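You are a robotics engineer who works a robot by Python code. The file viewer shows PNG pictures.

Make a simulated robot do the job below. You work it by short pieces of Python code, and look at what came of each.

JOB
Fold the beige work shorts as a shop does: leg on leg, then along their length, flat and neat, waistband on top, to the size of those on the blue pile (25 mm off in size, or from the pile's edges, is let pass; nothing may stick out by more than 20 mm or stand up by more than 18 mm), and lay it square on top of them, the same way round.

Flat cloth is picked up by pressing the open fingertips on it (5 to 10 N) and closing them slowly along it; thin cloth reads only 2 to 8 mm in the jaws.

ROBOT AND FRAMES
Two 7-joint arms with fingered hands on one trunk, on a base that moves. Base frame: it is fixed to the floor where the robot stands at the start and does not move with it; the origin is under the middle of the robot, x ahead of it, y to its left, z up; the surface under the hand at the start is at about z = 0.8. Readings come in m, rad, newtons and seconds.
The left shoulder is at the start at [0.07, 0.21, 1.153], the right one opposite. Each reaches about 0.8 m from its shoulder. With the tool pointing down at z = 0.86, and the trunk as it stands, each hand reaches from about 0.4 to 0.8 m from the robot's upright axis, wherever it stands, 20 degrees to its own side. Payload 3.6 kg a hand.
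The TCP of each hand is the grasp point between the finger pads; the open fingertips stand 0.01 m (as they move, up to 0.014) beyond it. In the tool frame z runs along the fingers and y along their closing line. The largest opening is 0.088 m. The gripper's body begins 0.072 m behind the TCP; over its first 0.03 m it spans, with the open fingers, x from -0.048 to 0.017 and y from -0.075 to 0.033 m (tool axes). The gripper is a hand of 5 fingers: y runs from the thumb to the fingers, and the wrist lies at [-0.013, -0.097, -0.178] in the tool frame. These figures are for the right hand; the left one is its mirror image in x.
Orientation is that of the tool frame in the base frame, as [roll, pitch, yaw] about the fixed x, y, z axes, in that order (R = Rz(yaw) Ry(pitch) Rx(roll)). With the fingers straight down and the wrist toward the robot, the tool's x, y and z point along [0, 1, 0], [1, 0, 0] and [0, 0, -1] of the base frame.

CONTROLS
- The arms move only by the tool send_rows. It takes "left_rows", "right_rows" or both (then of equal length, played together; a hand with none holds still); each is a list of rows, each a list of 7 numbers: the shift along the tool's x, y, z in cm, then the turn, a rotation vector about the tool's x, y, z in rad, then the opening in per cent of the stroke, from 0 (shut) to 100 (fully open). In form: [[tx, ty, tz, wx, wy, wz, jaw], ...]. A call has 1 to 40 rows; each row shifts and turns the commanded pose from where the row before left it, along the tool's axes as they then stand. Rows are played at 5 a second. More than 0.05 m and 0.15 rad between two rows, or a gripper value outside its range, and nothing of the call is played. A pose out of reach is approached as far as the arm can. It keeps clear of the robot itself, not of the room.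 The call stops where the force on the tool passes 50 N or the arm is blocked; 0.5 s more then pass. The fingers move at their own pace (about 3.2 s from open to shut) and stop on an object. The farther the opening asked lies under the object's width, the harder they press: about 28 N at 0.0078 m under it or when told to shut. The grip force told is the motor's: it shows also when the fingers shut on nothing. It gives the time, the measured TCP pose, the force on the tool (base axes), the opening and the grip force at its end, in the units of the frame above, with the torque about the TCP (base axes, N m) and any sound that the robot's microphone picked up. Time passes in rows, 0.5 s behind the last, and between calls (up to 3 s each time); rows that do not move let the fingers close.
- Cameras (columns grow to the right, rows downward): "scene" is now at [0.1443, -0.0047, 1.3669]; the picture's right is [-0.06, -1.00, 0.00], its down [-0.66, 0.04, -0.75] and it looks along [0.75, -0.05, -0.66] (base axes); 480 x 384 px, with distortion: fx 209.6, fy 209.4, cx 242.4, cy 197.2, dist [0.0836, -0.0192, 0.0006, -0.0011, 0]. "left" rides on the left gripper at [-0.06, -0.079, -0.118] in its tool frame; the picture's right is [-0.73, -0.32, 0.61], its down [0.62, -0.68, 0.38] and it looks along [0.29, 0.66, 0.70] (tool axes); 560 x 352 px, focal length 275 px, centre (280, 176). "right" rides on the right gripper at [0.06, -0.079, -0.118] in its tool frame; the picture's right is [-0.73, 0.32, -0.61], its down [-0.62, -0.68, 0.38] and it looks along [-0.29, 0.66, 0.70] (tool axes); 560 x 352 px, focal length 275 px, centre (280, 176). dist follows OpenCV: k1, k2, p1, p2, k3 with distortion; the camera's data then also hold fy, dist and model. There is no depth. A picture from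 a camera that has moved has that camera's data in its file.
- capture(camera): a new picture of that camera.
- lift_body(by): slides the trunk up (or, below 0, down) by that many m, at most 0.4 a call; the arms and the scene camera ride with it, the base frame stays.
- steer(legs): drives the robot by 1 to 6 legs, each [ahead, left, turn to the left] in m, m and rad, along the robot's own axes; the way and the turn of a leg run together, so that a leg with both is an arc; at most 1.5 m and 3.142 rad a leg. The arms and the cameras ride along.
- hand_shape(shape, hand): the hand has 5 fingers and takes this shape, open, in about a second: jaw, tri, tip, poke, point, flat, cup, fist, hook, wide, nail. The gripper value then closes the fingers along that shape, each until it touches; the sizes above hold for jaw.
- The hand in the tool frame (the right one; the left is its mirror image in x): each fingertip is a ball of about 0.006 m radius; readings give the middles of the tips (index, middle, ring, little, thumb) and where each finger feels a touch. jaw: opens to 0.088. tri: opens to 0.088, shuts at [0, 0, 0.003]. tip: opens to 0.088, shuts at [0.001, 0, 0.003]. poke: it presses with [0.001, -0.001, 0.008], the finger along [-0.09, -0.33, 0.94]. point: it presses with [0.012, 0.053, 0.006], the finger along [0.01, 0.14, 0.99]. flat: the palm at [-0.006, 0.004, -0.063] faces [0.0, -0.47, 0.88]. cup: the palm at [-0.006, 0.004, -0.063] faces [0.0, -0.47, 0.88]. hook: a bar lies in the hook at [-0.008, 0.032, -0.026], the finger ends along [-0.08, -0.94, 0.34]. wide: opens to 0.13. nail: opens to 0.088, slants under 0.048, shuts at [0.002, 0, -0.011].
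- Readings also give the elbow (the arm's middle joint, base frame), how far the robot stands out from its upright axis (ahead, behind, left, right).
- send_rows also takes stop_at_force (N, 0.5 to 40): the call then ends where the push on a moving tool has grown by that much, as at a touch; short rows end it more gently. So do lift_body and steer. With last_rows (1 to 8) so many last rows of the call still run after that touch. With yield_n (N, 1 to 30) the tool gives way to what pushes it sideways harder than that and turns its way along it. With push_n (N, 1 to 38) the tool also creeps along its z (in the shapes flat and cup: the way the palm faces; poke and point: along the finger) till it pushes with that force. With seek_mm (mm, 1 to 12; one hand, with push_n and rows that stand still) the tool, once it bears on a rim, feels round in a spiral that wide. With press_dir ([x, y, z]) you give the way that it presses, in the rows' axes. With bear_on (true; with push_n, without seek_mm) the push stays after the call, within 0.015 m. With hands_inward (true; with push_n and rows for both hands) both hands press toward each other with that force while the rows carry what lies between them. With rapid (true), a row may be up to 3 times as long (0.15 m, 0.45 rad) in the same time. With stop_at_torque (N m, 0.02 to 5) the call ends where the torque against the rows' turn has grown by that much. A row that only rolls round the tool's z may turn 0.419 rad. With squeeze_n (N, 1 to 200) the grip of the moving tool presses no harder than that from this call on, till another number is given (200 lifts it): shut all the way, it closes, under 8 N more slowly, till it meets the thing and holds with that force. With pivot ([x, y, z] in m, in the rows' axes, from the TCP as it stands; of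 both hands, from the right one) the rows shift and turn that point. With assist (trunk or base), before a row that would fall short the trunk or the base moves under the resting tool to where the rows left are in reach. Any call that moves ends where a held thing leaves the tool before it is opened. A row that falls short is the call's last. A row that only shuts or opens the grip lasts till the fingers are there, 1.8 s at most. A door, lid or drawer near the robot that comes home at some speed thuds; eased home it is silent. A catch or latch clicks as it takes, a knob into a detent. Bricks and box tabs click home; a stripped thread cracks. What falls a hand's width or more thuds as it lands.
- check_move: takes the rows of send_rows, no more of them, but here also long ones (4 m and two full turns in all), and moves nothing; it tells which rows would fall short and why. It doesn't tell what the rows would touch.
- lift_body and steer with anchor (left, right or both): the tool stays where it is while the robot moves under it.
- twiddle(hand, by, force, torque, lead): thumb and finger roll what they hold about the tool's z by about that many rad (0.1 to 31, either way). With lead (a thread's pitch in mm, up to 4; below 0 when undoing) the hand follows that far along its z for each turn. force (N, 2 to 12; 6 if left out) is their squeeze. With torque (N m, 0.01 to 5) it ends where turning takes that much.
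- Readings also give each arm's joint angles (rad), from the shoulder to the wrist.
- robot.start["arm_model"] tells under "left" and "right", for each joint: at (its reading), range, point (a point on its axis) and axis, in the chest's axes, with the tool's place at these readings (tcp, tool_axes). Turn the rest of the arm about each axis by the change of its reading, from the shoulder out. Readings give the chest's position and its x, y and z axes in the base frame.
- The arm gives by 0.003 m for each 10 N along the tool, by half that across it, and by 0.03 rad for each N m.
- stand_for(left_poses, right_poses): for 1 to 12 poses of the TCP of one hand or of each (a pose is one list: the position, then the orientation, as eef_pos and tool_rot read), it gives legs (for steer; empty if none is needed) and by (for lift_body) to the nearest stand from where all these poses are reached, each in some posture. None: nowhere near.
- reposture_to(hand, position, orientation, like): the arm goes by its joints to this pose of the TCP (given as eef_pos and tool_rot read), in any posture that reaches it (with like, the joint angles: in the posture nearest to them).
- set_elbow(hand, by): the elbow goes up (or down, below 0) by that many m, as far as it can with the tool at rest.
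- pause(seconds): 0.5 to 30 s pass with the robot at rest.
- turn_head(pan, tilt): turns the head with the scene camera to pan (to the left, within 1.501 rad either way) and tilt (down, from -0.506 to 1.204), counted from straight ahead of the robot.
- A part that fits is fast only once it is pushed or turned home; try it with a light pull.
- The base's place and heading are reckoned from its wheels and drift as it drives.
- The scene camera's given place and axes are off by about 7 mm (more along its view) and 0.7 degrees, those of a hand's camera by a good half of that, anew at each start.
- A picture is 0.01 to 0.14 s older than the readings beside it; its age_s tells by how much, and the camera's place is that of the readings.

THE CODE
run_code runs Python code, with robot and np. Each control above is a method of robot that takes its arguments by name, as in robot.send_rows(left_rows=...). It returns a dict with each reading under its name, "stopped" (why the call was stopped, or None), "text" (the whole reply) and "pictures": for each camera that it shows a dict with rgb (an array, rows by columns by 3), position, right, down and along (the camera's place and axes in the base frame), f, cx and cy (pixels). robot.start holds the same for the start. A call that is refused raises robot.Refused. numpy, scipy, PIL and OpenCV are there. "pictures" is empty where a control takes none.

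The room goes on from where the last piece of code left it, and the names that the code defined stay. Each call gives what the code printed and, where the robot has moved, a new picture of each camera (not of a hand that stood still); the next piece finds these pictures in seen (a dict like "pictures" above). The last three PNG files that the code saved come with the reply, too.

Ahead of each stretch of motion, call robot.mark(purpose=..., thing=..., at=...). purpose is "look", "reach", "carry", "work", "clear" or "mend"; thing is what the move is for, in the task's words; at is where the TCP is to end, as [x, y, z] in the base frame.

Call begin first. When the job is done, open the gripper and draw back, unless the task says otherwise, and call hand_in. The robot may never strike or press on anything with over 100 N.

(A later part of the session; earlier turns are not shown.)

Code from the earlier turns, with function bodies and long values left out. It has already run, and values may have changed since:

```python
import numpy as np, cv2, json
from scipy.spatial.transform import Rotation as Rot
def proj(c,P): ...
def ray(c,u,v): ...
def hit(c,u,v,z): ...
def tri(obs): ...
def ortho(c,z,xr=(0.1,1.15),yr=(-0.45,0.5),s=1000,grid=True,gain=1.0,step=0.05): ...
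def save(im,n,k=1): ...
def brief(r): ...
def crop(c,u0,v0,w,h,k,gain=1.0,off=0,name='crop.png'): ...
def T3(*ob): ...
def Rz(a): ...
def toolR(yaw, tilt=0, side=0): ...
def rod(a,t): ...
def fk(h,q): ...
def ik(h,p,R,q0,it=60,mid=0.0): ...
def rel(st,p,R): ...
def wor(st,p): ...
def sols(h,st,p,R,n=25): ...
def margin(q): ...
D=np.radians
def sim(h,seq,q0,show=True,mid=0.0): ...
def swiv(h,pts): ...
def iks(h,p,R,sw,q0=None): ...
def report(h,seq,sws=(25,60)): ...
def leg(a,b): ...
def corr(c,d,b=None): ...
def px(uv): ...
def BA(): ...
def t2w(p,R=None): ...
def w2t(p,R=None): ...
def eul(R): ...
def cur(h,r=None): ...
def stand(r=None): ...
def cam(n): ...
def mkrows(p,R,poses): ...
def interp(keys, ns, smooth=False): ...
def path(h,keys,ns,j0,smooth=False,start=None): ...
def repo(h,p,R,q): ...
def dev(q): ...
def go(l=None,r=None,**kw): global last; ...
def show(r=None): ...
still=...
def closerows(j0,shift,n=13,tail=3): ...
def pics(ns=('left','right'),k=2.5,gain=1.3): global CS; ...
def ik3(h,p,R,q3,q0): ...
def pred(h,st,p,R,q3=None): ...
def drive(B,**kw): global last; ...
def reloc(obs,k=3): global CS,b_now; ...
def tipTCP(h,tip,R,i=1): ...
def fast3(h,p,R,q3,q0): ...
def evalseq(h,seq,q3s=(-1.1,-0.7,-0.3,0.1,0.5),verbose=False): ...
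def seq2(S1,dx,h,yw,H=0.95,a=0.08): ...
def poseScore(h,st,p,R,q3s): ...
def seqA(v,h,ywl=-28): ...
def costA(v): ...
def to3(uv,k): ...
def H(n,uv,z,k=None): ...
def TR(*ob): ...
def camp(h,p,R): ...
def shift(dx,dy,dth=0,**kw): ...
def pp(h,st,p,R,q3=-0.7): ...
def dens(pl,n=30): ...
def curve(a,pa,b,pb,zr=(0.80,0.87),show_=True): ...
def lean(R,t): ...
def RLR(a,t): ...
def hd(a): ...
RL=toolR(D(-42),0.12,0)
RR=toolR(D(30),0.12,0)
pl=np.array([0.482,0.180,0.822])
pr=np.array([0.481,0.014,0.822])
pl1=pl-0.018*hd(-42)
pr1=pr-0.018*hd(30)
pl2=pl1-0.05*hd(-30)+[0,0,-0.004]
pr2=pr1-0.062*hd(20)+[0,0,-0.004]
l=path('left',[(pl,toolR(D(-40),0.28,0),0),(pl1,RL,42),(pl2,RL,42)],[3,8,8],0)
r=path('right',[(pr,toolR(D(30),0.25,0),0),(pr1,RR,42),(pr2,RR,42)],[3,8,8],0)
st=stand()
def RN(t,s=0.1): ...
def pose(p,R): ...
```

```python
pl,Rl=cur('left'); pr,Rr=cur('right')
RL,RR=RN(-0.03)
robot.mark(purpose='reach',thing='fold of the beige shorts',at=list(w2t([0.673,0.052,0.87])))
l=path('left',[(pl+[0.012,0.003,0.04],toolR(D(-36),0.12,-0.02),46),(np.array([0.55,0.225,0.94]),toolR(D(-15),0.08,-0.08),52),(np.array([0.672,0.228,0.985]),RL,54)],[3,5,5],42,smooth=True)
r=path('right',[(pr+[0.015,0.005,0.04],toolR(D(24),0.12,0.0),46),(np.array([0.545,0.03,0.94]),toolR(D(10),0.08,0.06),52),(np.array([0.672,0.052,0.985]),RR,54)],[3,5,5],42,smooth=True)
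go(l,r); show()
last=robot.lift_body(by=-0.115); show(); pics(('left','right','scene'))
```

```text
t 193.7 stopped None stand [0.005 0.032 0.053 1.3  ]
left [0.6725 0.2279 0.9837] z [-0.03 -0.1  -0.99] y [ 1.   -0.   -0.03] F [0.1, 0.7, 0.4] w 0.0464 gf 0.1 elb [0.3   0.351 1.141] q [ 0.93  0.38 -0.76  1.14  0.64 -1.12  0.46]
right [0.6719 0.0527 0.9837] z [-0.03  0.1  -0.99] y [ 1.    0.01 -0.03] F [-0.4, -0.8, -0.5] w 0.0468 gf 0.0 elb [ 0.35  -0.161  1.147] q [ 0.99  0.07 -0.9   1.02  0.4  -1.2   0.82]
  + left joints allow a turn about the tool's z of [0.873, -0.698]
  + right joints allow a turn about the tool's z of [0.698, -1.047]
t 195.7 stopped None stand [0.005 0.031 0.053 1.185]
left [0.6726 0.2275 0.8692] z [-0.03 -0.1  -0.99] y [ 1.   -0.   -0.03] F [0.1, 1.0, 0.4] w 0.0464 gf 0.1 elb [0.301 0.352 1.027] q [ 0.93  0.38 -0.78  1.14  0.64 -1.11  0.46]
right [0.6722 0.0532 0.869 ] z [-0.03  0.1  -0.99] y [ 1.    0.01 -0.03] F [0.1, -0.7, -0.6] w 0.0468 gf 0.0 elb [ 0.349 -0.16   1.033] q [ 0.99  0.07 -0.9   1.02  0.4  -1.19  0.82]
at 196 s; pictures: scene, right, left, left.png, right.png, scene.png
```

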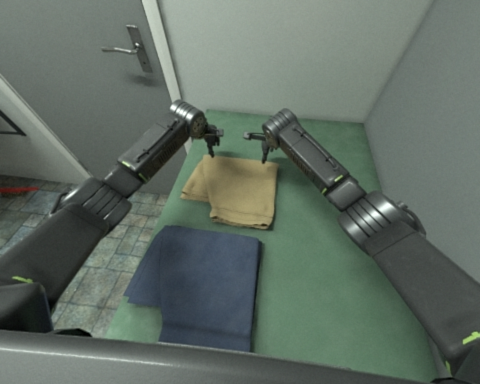

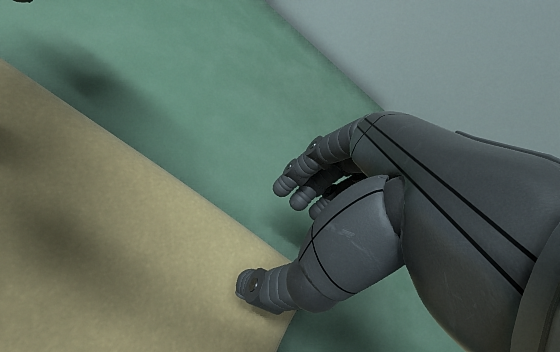

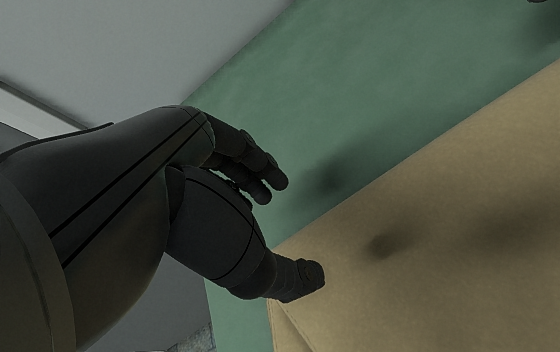

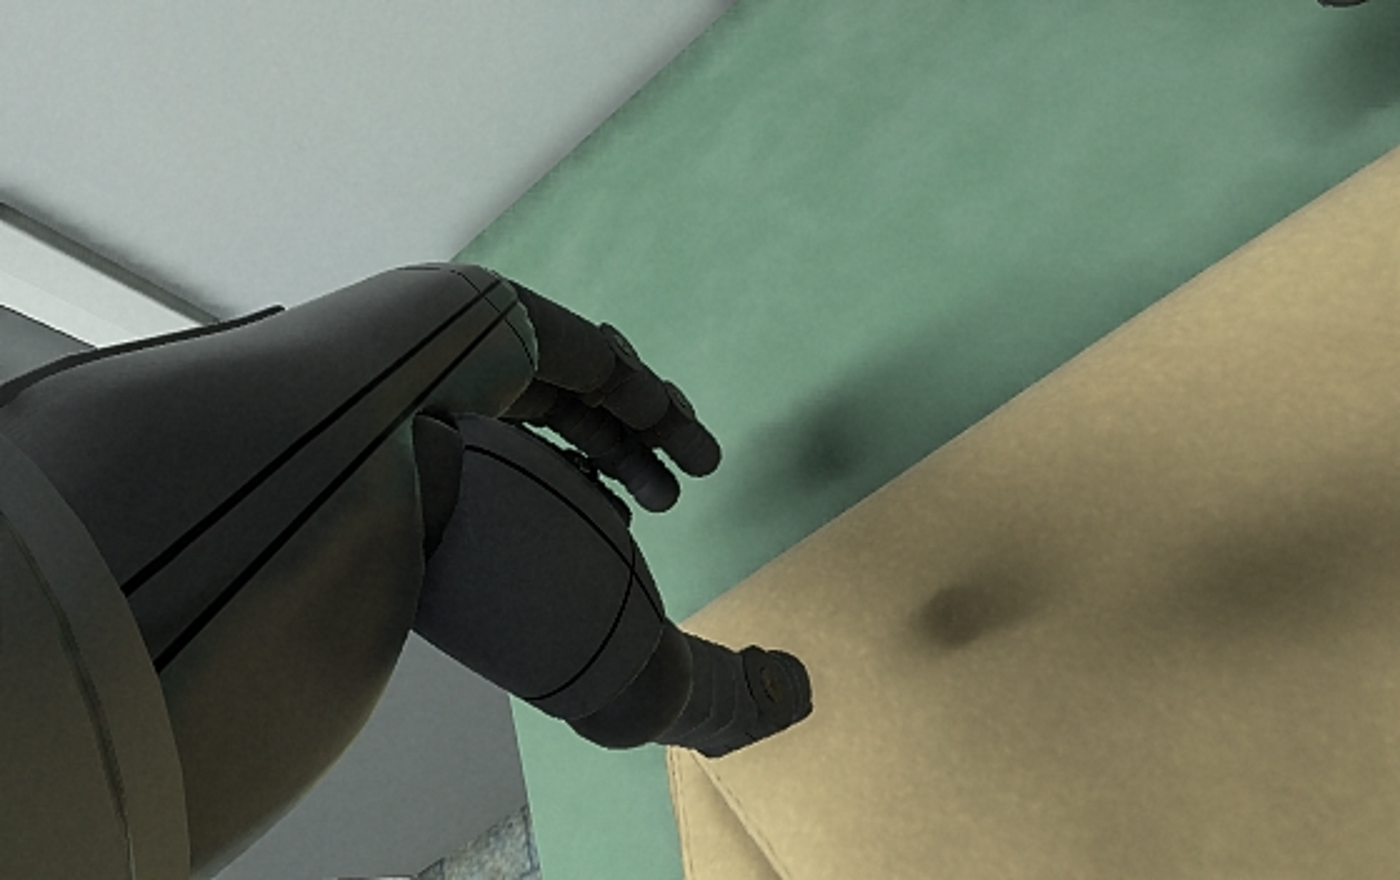

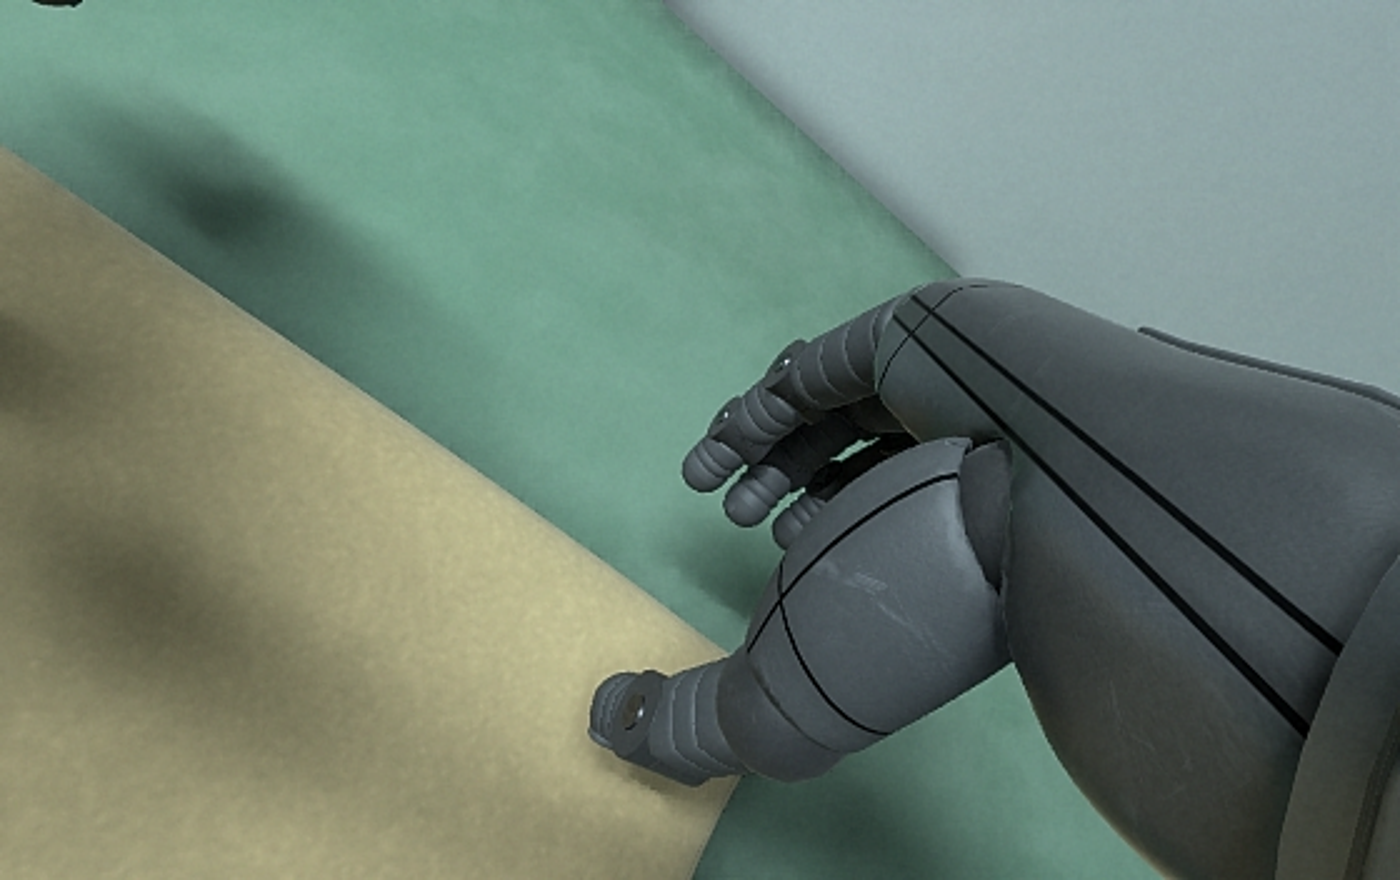

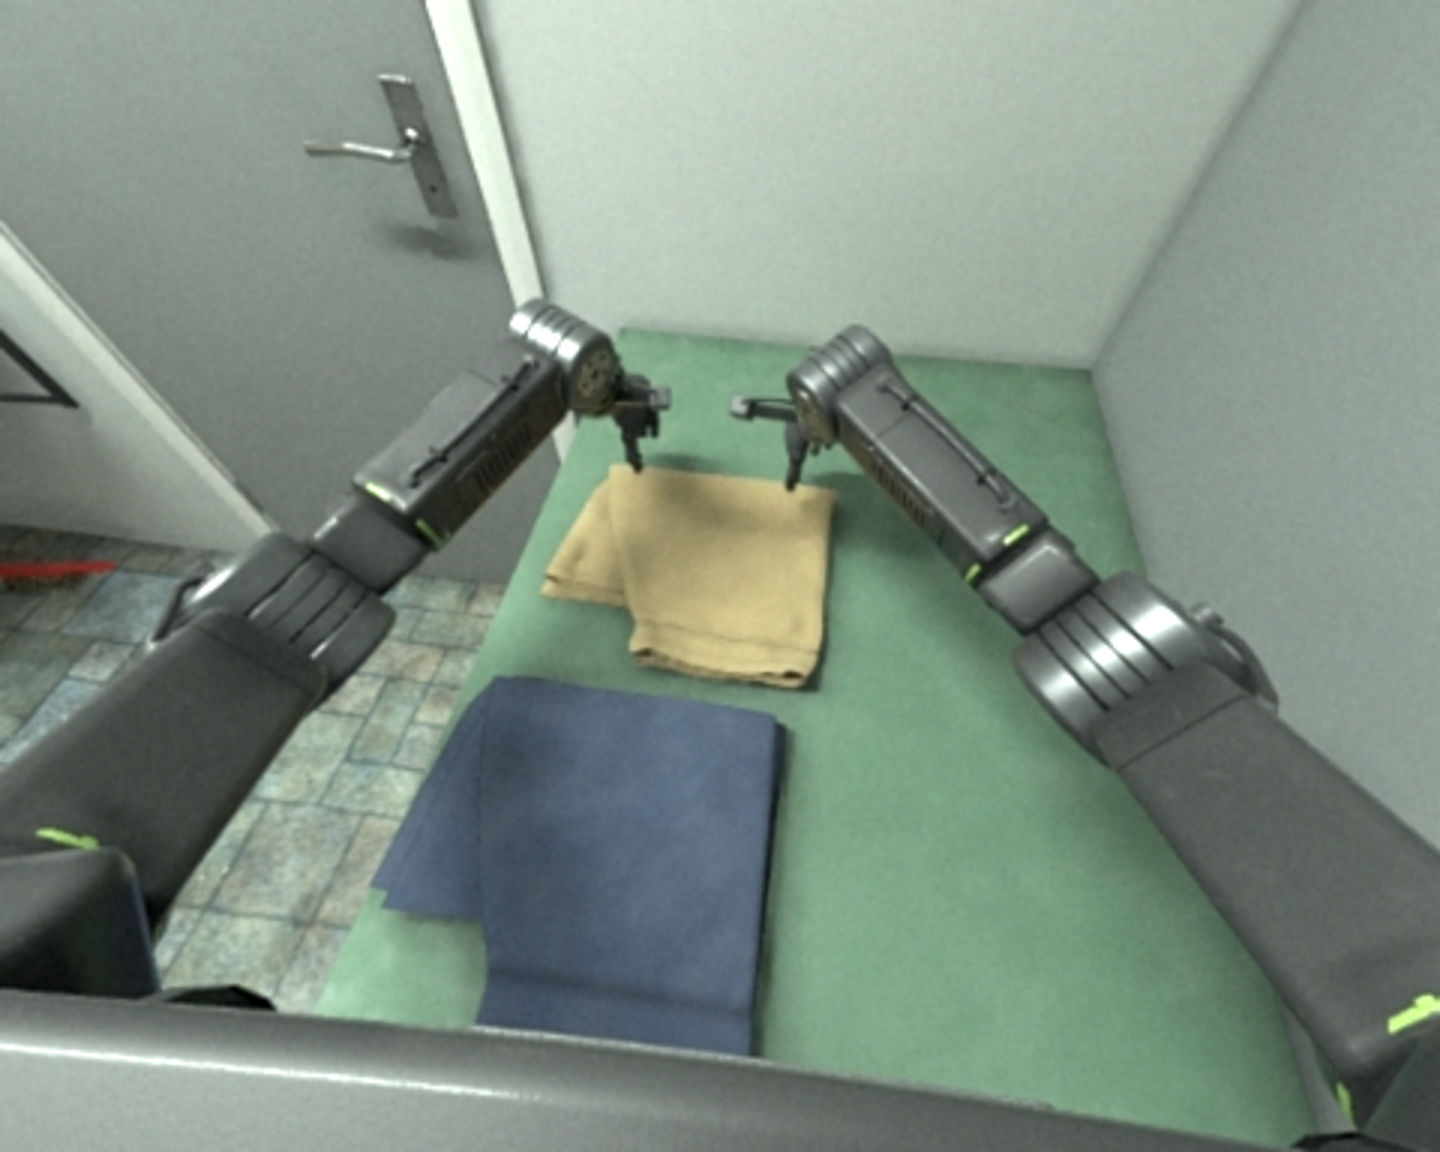

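```python
for uv in [(682,622),(900,473),(1150,307),(1398,148)]: print('L',uv,[np.round(H('left',uv,z),3) for z in (0.815,0.825)])
for uv in [(2,148),(250,316),(500,487),(725,650),(740,780),(695,876)]: print('R',uv,[np.round(H('right',uv,z),3) for z in (0.815,0.825)])
for uv in [(610,464),(720,477),(836,491)]: print('S',uv,[np.round(H('scene',uv,z),3) for z in (0.815,0.825,0.83)])
for h in ('left','right'):
    p,R=cur(h); print(h,[np.round(p+R@np.array(t),3) for t in last[h+'_fingertips']])
SC0=CS['scene']
save(ortho(CS['scene'],0.82,(0.05,0.76),(-0.08,0.40),1400),'o_scene.png')
```

```text
L (682, 622) [array([0.693, 0.265, 0.815]), array([0.687, 0.261, 0.825])]
L (900, 473) [array([0.693, 0.186, 0.815]), array([0.688, 0.185, 0.825])]
L (1150, 307) [array([0.692, 0.109, 0.815]), array([0.687, 0.114, 0.825])]
L (1398, 148) [array([0.691, 0.047, 0.815]), array([0.685, 0.055, 0.825])]
R (2, 148) [array([0.692, 0.235, 0.815]), array([0.687, 0.227, 0.825])]
R (250, 316) [array([0.692, 0.171, 0.815]), array([0.687, 0.167, 0.825])]
R (500, 487) [array([0.692, 0.094, 0.815]), array([0.687, 0.095, 0.825])]
R (725, 650) [array([0.69 , 0.011, 0.815]), array([0.684, 0.016, 0.825])]
R (740, 780) [array([ 0.659, -0.007,  0.815]), array([ 0.655, -0.001,  0.825])]
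R (695, 876) [array([ 0.632, -0.003,  0.815]), array([0.63 , 0.003, 0.825])]
S (610, 464) [array([0.694, 0.281, 0.815]), array([0.684, 0.276, 0.825]), array([0.679, 0.274, 0.83 ])]
S (720, 477) [array([0.695, 0.14 , 0.815]), array([0.684, 0.139, 0.825]), array([0.679, 0.138, 0.83 ])]
S (836, 491) [array([ 0.693, -0.004,  0.815]), array([ 0.683, -0.003,  0.825]), array([ 0.678, -0.002,  0.83 ])]
left [array([0.702, 0.222, 0.866]), array([0.701, 0.237, 0.865]), array([0.703, 0.25 , 0.866]), array([0.705, 0.264, 0.874]), array([0.642, 0.226, 0.867])]
right [array([0.701, 0.059, 0.865]), array([0.701, 0.045, 0.864]), array([0.703, 0.031, 0.866]), array([0.705, 0.017, 0.874]), array([0.642, 0.053, 0.867])]
at 196 s; pictures: o_scene.png
```

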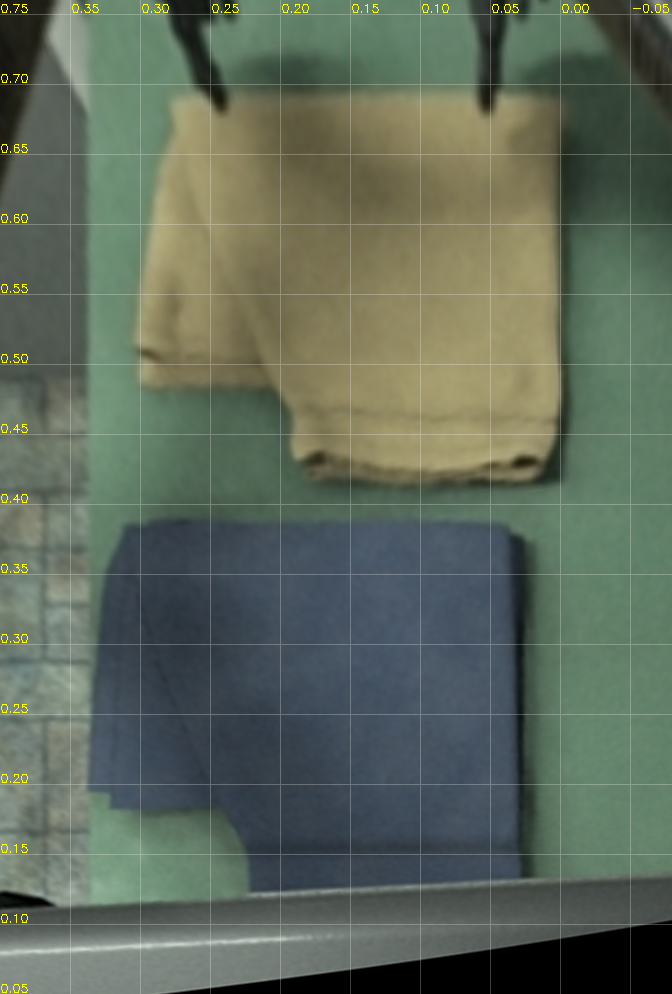

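```python
RL,RR=RN(-0.09)
robot.mark(purpose='reach',thing='fold of the beige shorts',at=list(w2t([0.676,0.053,0.815])))
l=path('left',[(np.array([0.676,0.227,0.845]),RL,54),(np.array([0.676,0.227,0.820]),RL,54)],[3,4],54)
r=path('right',[(np.array([0.675,0.053,0.845]),RR,54),(np.array([0.675,0.053,0.820]),RR,54)],[3,4],54)
go(l,r); show()
go(still(6,54),still(6,54),push_n=8); show(); pics()
for h in ('left','right'):
    p,R=cur(h); print(h,[np.round(p+R@np.array(t),3) for t in last[h+'_fingertips']])
```

```text
t 198.0 stopped None stand [0.005 0.031 0.053 1.185]
left [0.6756 0.2274 0.82  ] z [-0.1  -0.1  -0.99] y [ 1.   -0.01 -0.1 ] F [0.0, 0.5, 0.2] w 0.0464 gf 0.0 elb [0.309 0.327 1.026] q [ 0.94  0.29 -0.79  0.91  0.67 -1.03  0.36]
right [0.6754 0.0525 0.8194] z [-0.09  0.09 -0.99] y [ 1.    0.01 -0.09] F [0.2, -1.0, -0.8] w 0.047 gf 0.0 elb [ 0.347 -0.137  1.033] q [ 0.99 -0.   -0.9   0.78  0.42 -1.06  0.75]
  + left joints allow a turn about the tool's z of [0.524, -0.873]
  + right joints allow a turn about the tool's z of [0.524, -0.698]
t 199.9 stopped None stand [0.003 0.031 0.053 1.185]
left [0.6744 0.2266 0.8135] z [-0.1  -0.1  -0.99] y [ 1.   -0.01 -0.1 ] F [2.2, 2.0, 8.0] w 0.047 gf 0.0 elb [0.309 0.324 1.024] q [ 0.94  0.28 -0.79  0.88  0.66 -1.    0.36]
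right [0.6747 0.0533 0.8133] z [-0.09  0.09 -0.99] y [ 1.    0.01 -0.09] F [2.1, -1.9, 9.1] w 0.0477 gf 0.0 elb [ 0.347 -0.132  1.034] q [ 1.   -0.02 -0.9   0.74  0.42 -1.03  0.74]
  + left_mean force [1.43, 1.35, 4.62]
  + left_touch [None, [0.0126, 0.0288, 0.009], None, None, None]
  + right_mean force [1.42, -1.39, 5.27]
  + right_touch [None, [-0.0132, 0.0297, 0.0101], None, None, None]
  + left joints allow a turn about the tool's z of [0.524, -0.873]
  + right joints allow a turn about the tool's z of [0.349, -0.698]
left [array([0.703, 0.221, 0.809]), array([0.704, 0.235, 0.807]), array([0.704, 0.248, 0.808]), array([0.707, 0.263, 0.817]), array([0.644, 0.226, 0.814])]
right [array([0.703, 0.059, 0.807]), array([0.703, 0.045, 0.807]), array([0.705, 0.031, 0.808]), array([0.707, 0.017, 0.817]), array([0.644, 0.053, 0.813])]
at 200 s; pictures: scene, right, left, left.png, right.png
```

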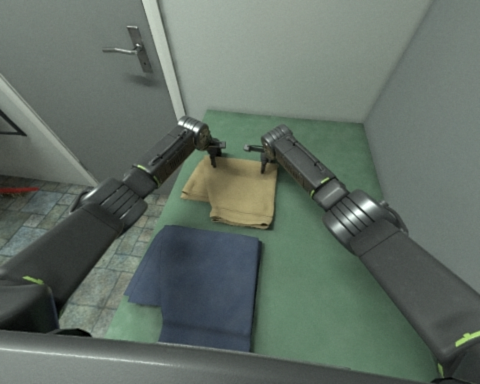

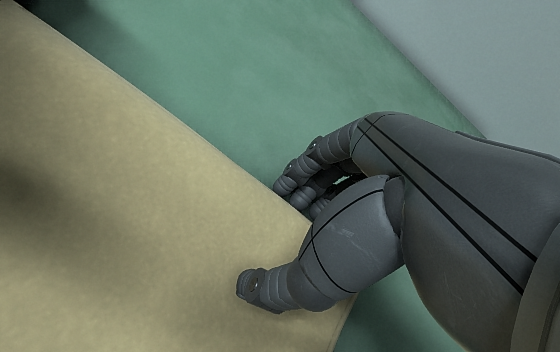

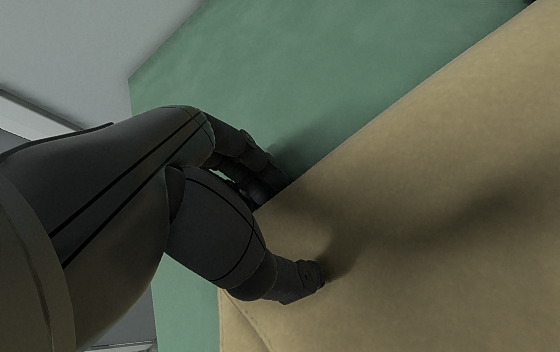

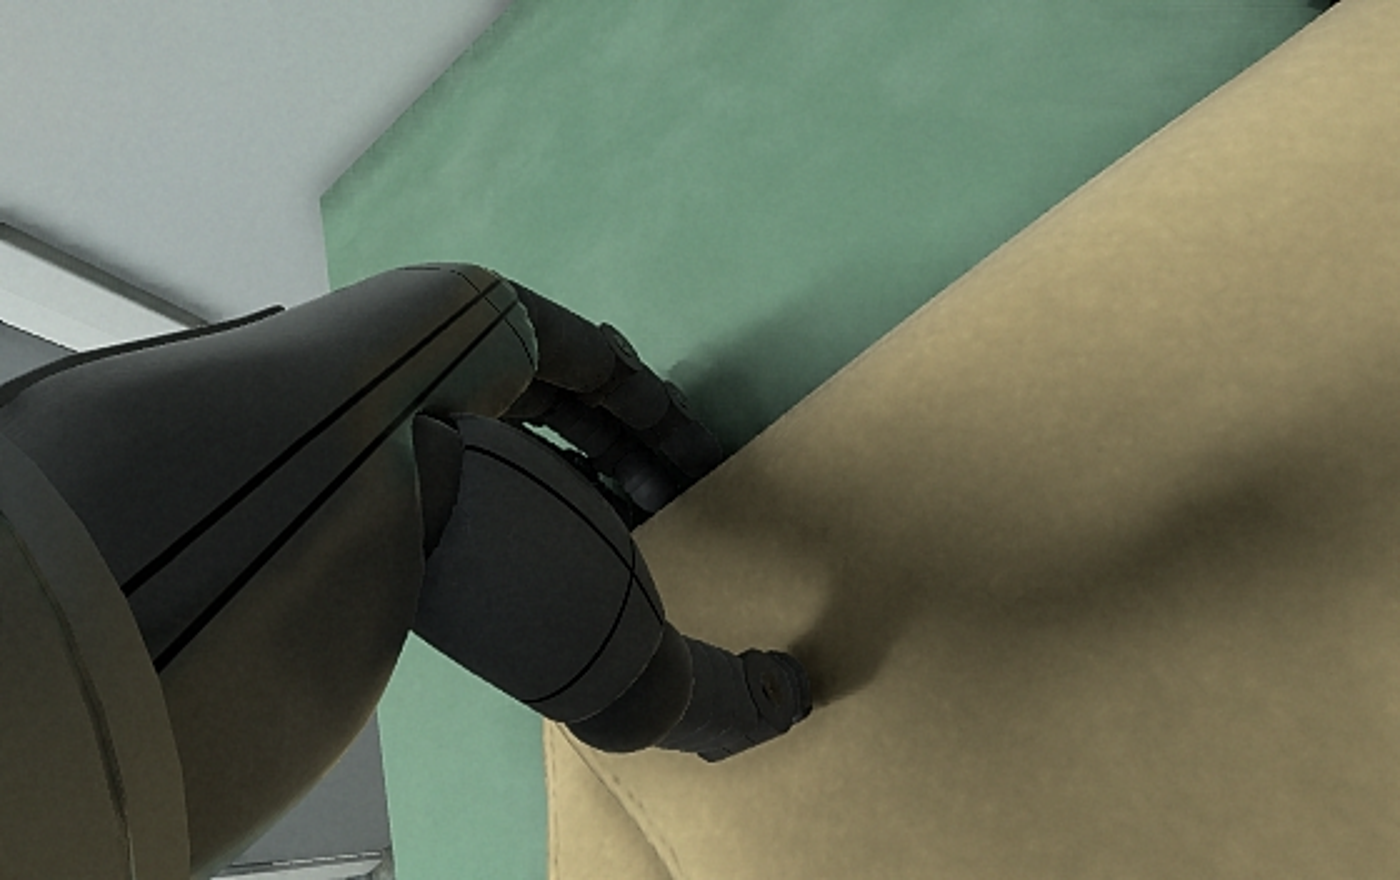

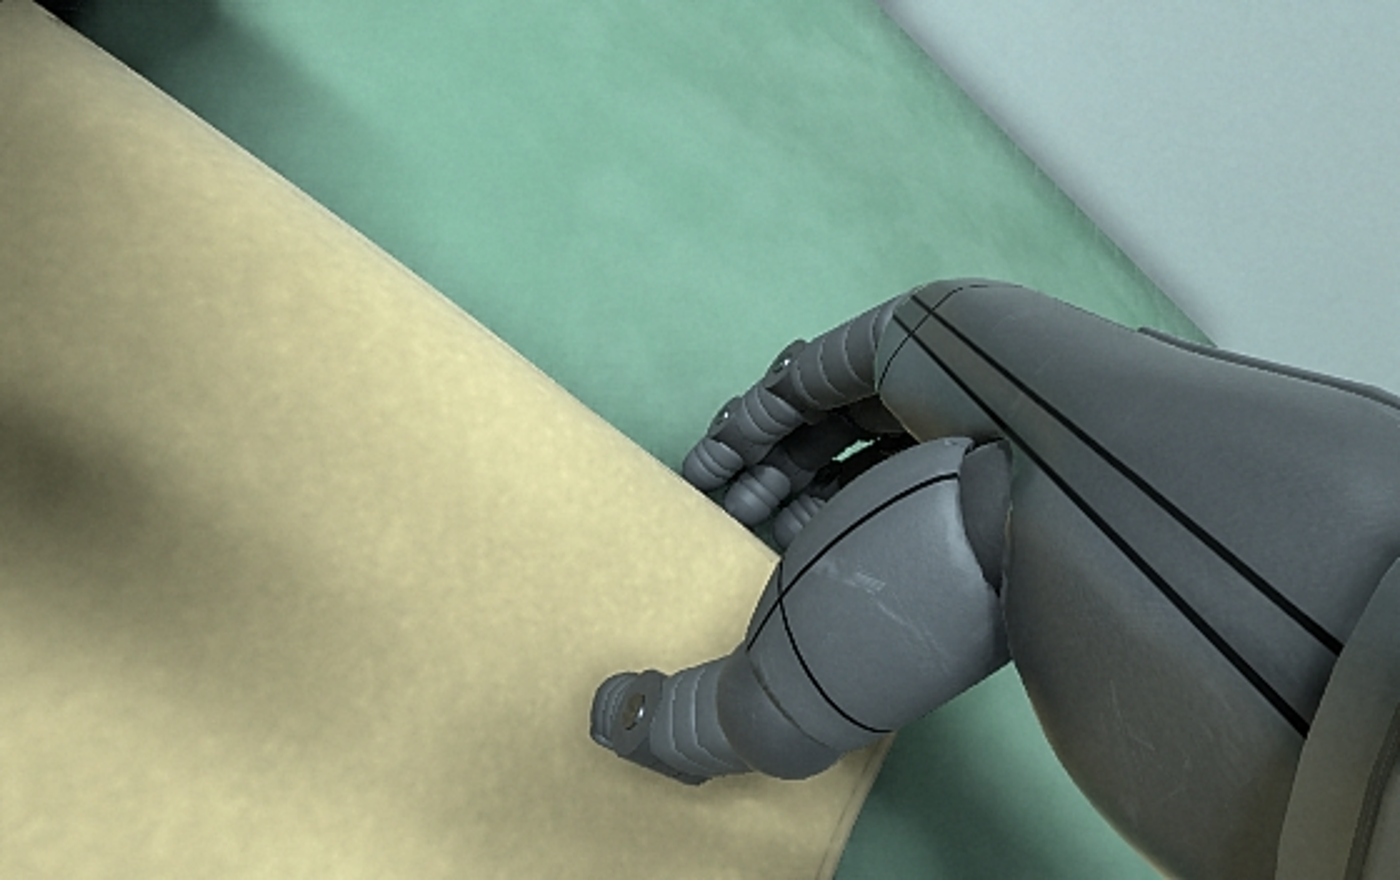

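```python
robot.mark(purpose='reach',thing='fold of the beige shorts',at=list(w2t([0.654,0.053,0.815])))
rows=[[0,0,0,-0.025,0,0,54]]*2+still(1,54)+closerows(54,0.021,13)
go(rows,rows,push_n=8); show(); pics(('left','right','scene'))
for h in ('left','right'):
    p,R=cur(h); print(h,[np.round(p+R@np.array(t),3) for t in last[h+'_fingertips']])
```

```text
t 204.3 stopped None stand [0.003 0.031 0.053 1.185]
left [0.6542 0.226  0.8139] z [-0.04 -0.1  -0.99] y [ 1.   -0.01 -0.04] F [3.0, 1.0, 8.0] w 0.0074 gf 28.1 elb [0.285 0.348 1.004] q [ 0.83  0.37 -0.78  1.11  0.6  -1.02  0.46]
right [0.6541 0.0539 0.8134] z [-0.04  0.1  -0.99] y [ 1.    0.   -0.04] F [2.8, 0.3, 8.1] w 0.0092 gf 28.2 elb [ 0.332 -0.16   1.007] q [ 0.9   0.07 -0.92  0.99  0.33 -1.09  0.85]
  + left_mean force [3.17, 0.89, 7.81]
  + right_mean force [2.9, -0.22, 8.13]
  + left joints allow a turn about the tool's z of [0.873, -0.873]
  + right joints allow a turn about the tool's z of [0.698, -1.047]
left [array([0.665, 0.22 , 0.81 ]), array([0.664, 0.235, 0.81 ]), array([0.662, 0.249, 0.81 ]), array([0.66 , 0.263, 0.82 ]), array([0.652, 0.222, 0.814])]
right [array([0.668, 0.058, 0.809]), array([0.667, 0.046, 0.809]), array([0.662, 0.03 , 0.81 ]), array([0.661, 0.017, 0.82 ]), array([0.653, 0.058, 0.816])]
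at 204 s; pictures: scene, right, left, left.png, right.png, scene.png
```

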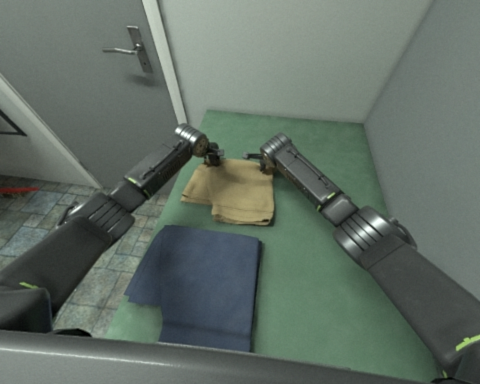

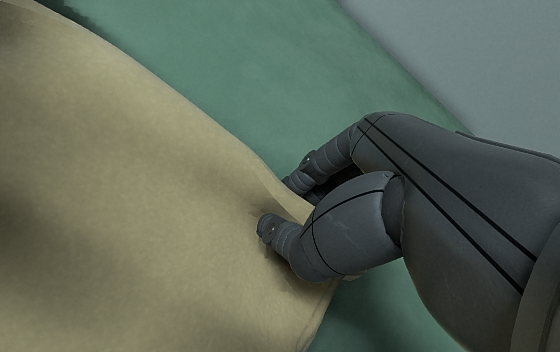

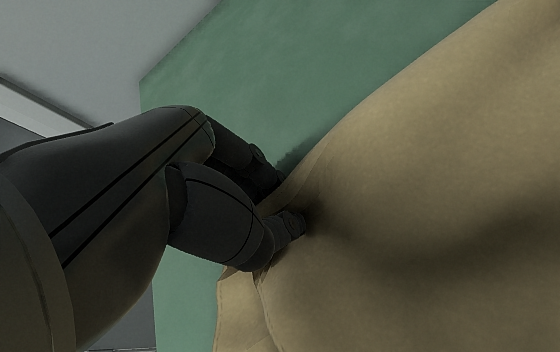

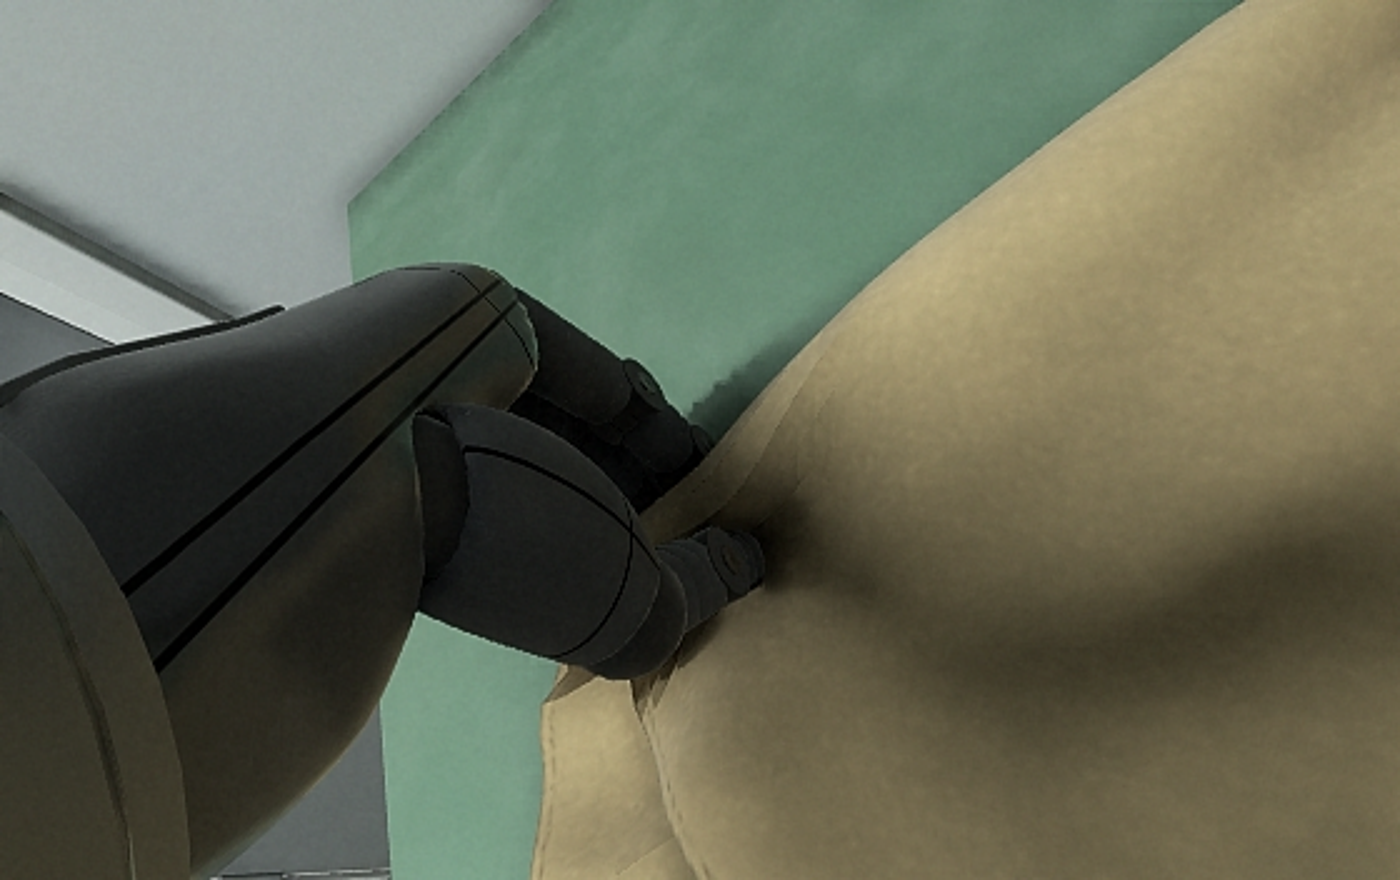

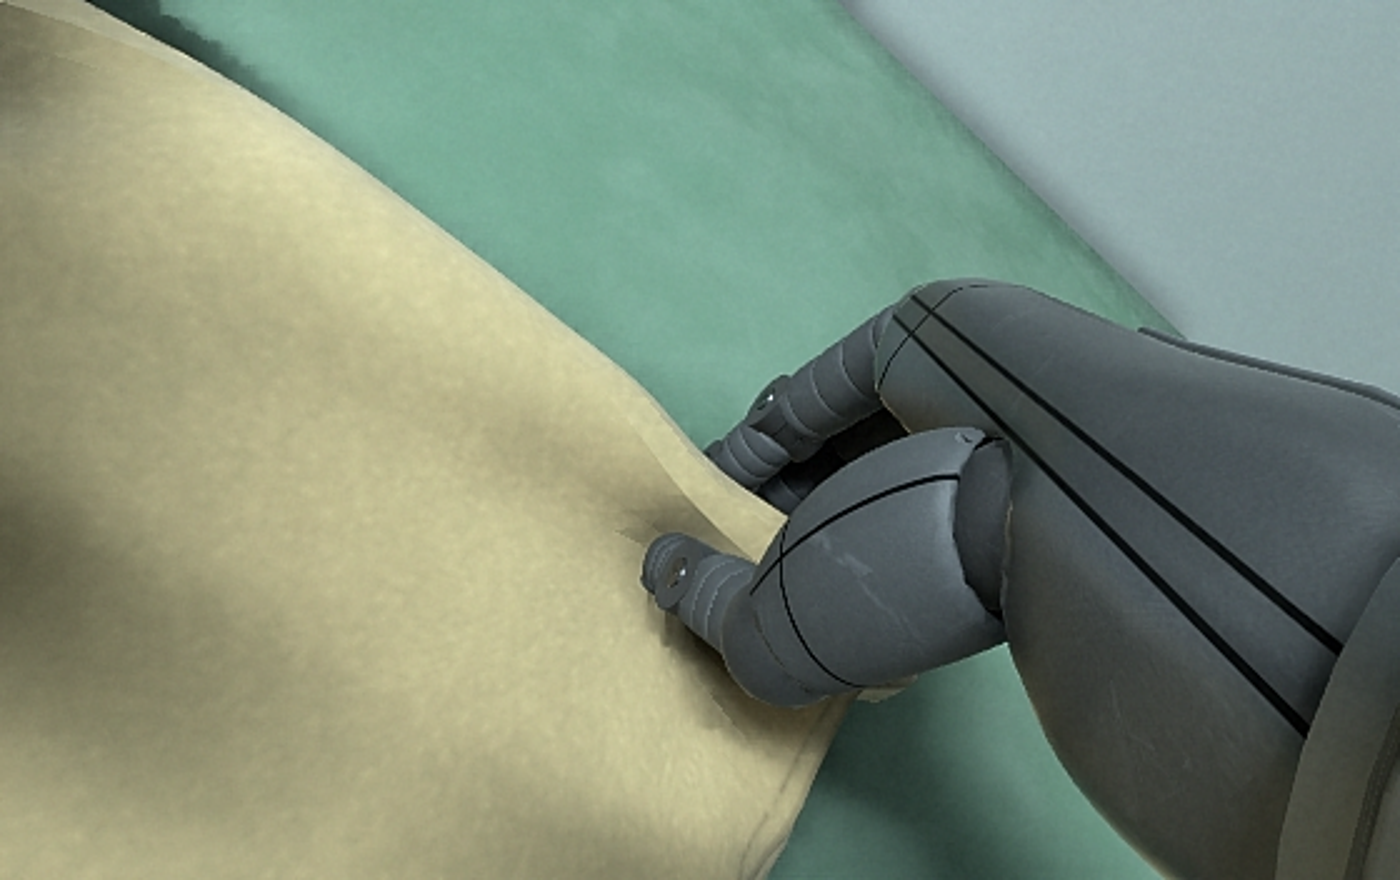

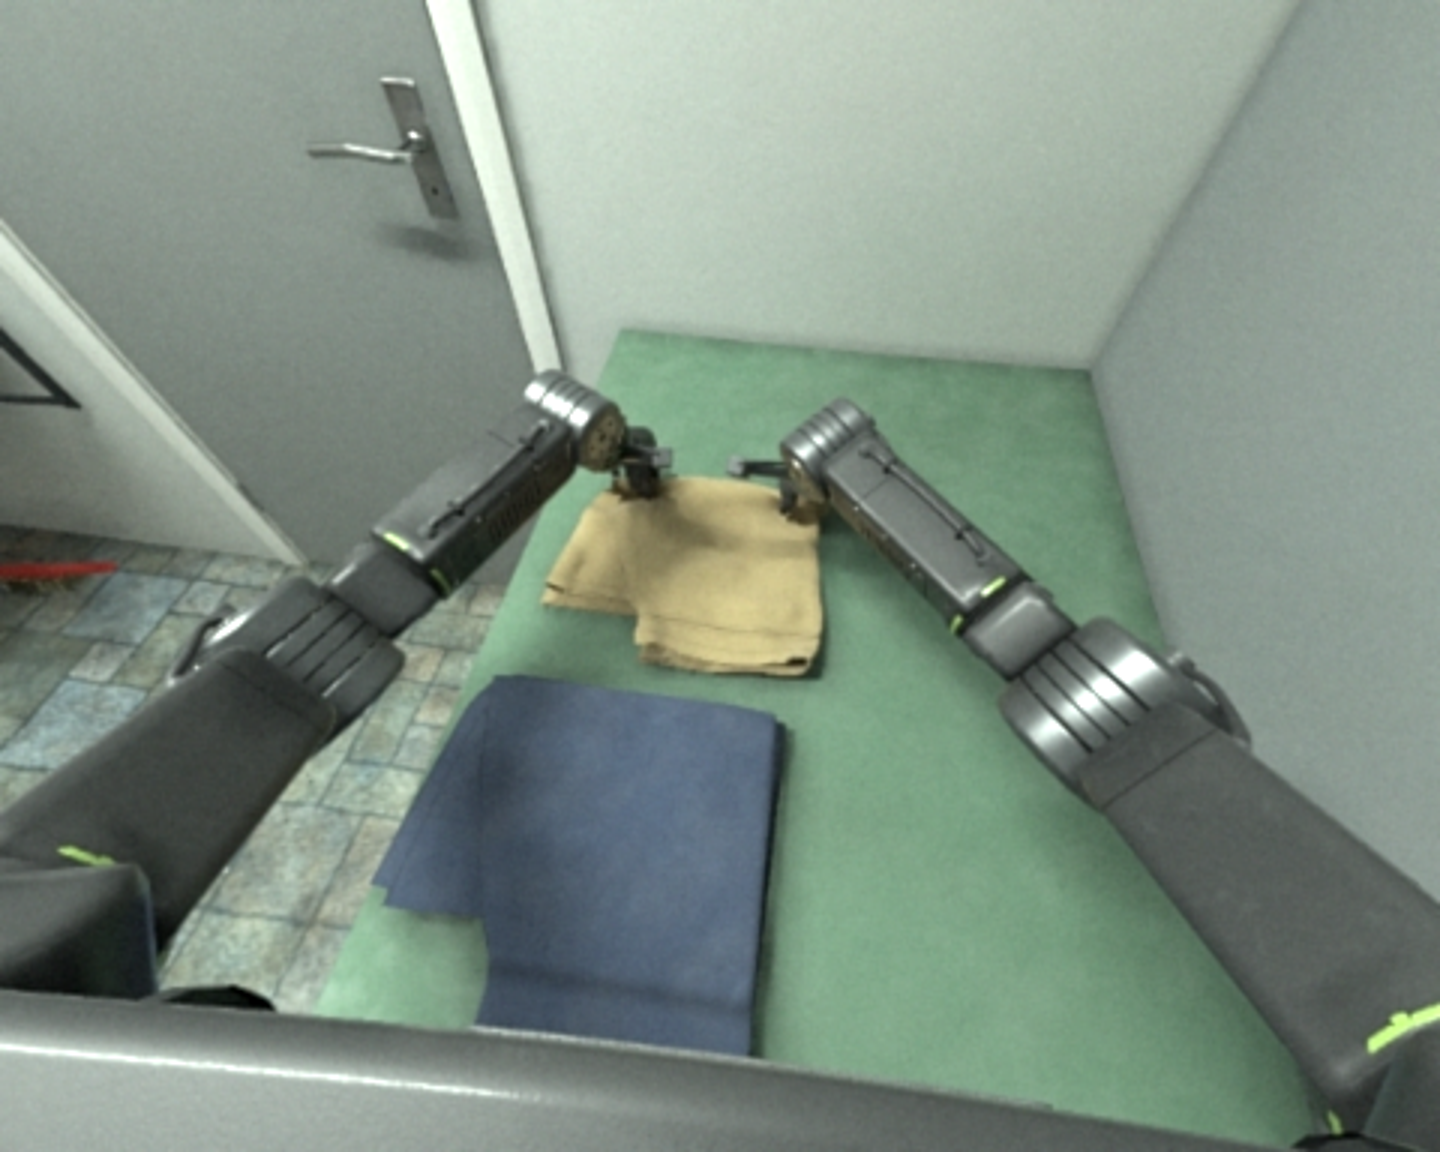

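```python
robot.mark(purpose='carry',thing='folded beige shorts',at=list(w2t([0.60,0.052,0.895])))
RL,RR=RN(0.1)
l=path('left',[(np.array([0.650,0.227,0.83]),RN(0)[0],0),(np.array([0.60,0.228,0.895]),RL,0)],[3,6],0)
r=path('right',[(np.array([0.650,0.053,0.83]),RN(0)[1],0),(np.array([0.60,0.052,0.895]),RR,0)],[3,6],0)
go(l,r); show(); pics(('left','right','scene'))
```

```text
t 206.8 stopped None stand [0.005 0.031 0.053 1.185]
left [0.5993 0.2277 0.891 ] z [ 0.09 -0.1  -0.99] y [1.   0.01 0.09] F [0.2, -0.8, -0.3] w 0.0058 gf 28.6 elb [0.24  0.405 0.994] q [ 0.7   0.58 -0.71  1.68  0.5  -1.21  0.69]
right [0.5996 0.0526 0.8904] z [ 0.09  0.1  -0.99] y [ 1.   -0.01  0.09] F [-0.5, 1.7, -1.4] w 0.0068 gf 28.1 elb [ 0.329 -0.221  1.007] q [ 0.89  0.27 -1.05  1.57  0.28 -1.38  1.11]
  + left joints allow a turn about the tool's z of [1.745, -0.349]
  + right joints allow a turn about the tool's z of [1.396, -2.094]
at 207 s; pictures: scene, right, left, left.png, right.png, scene.png
```

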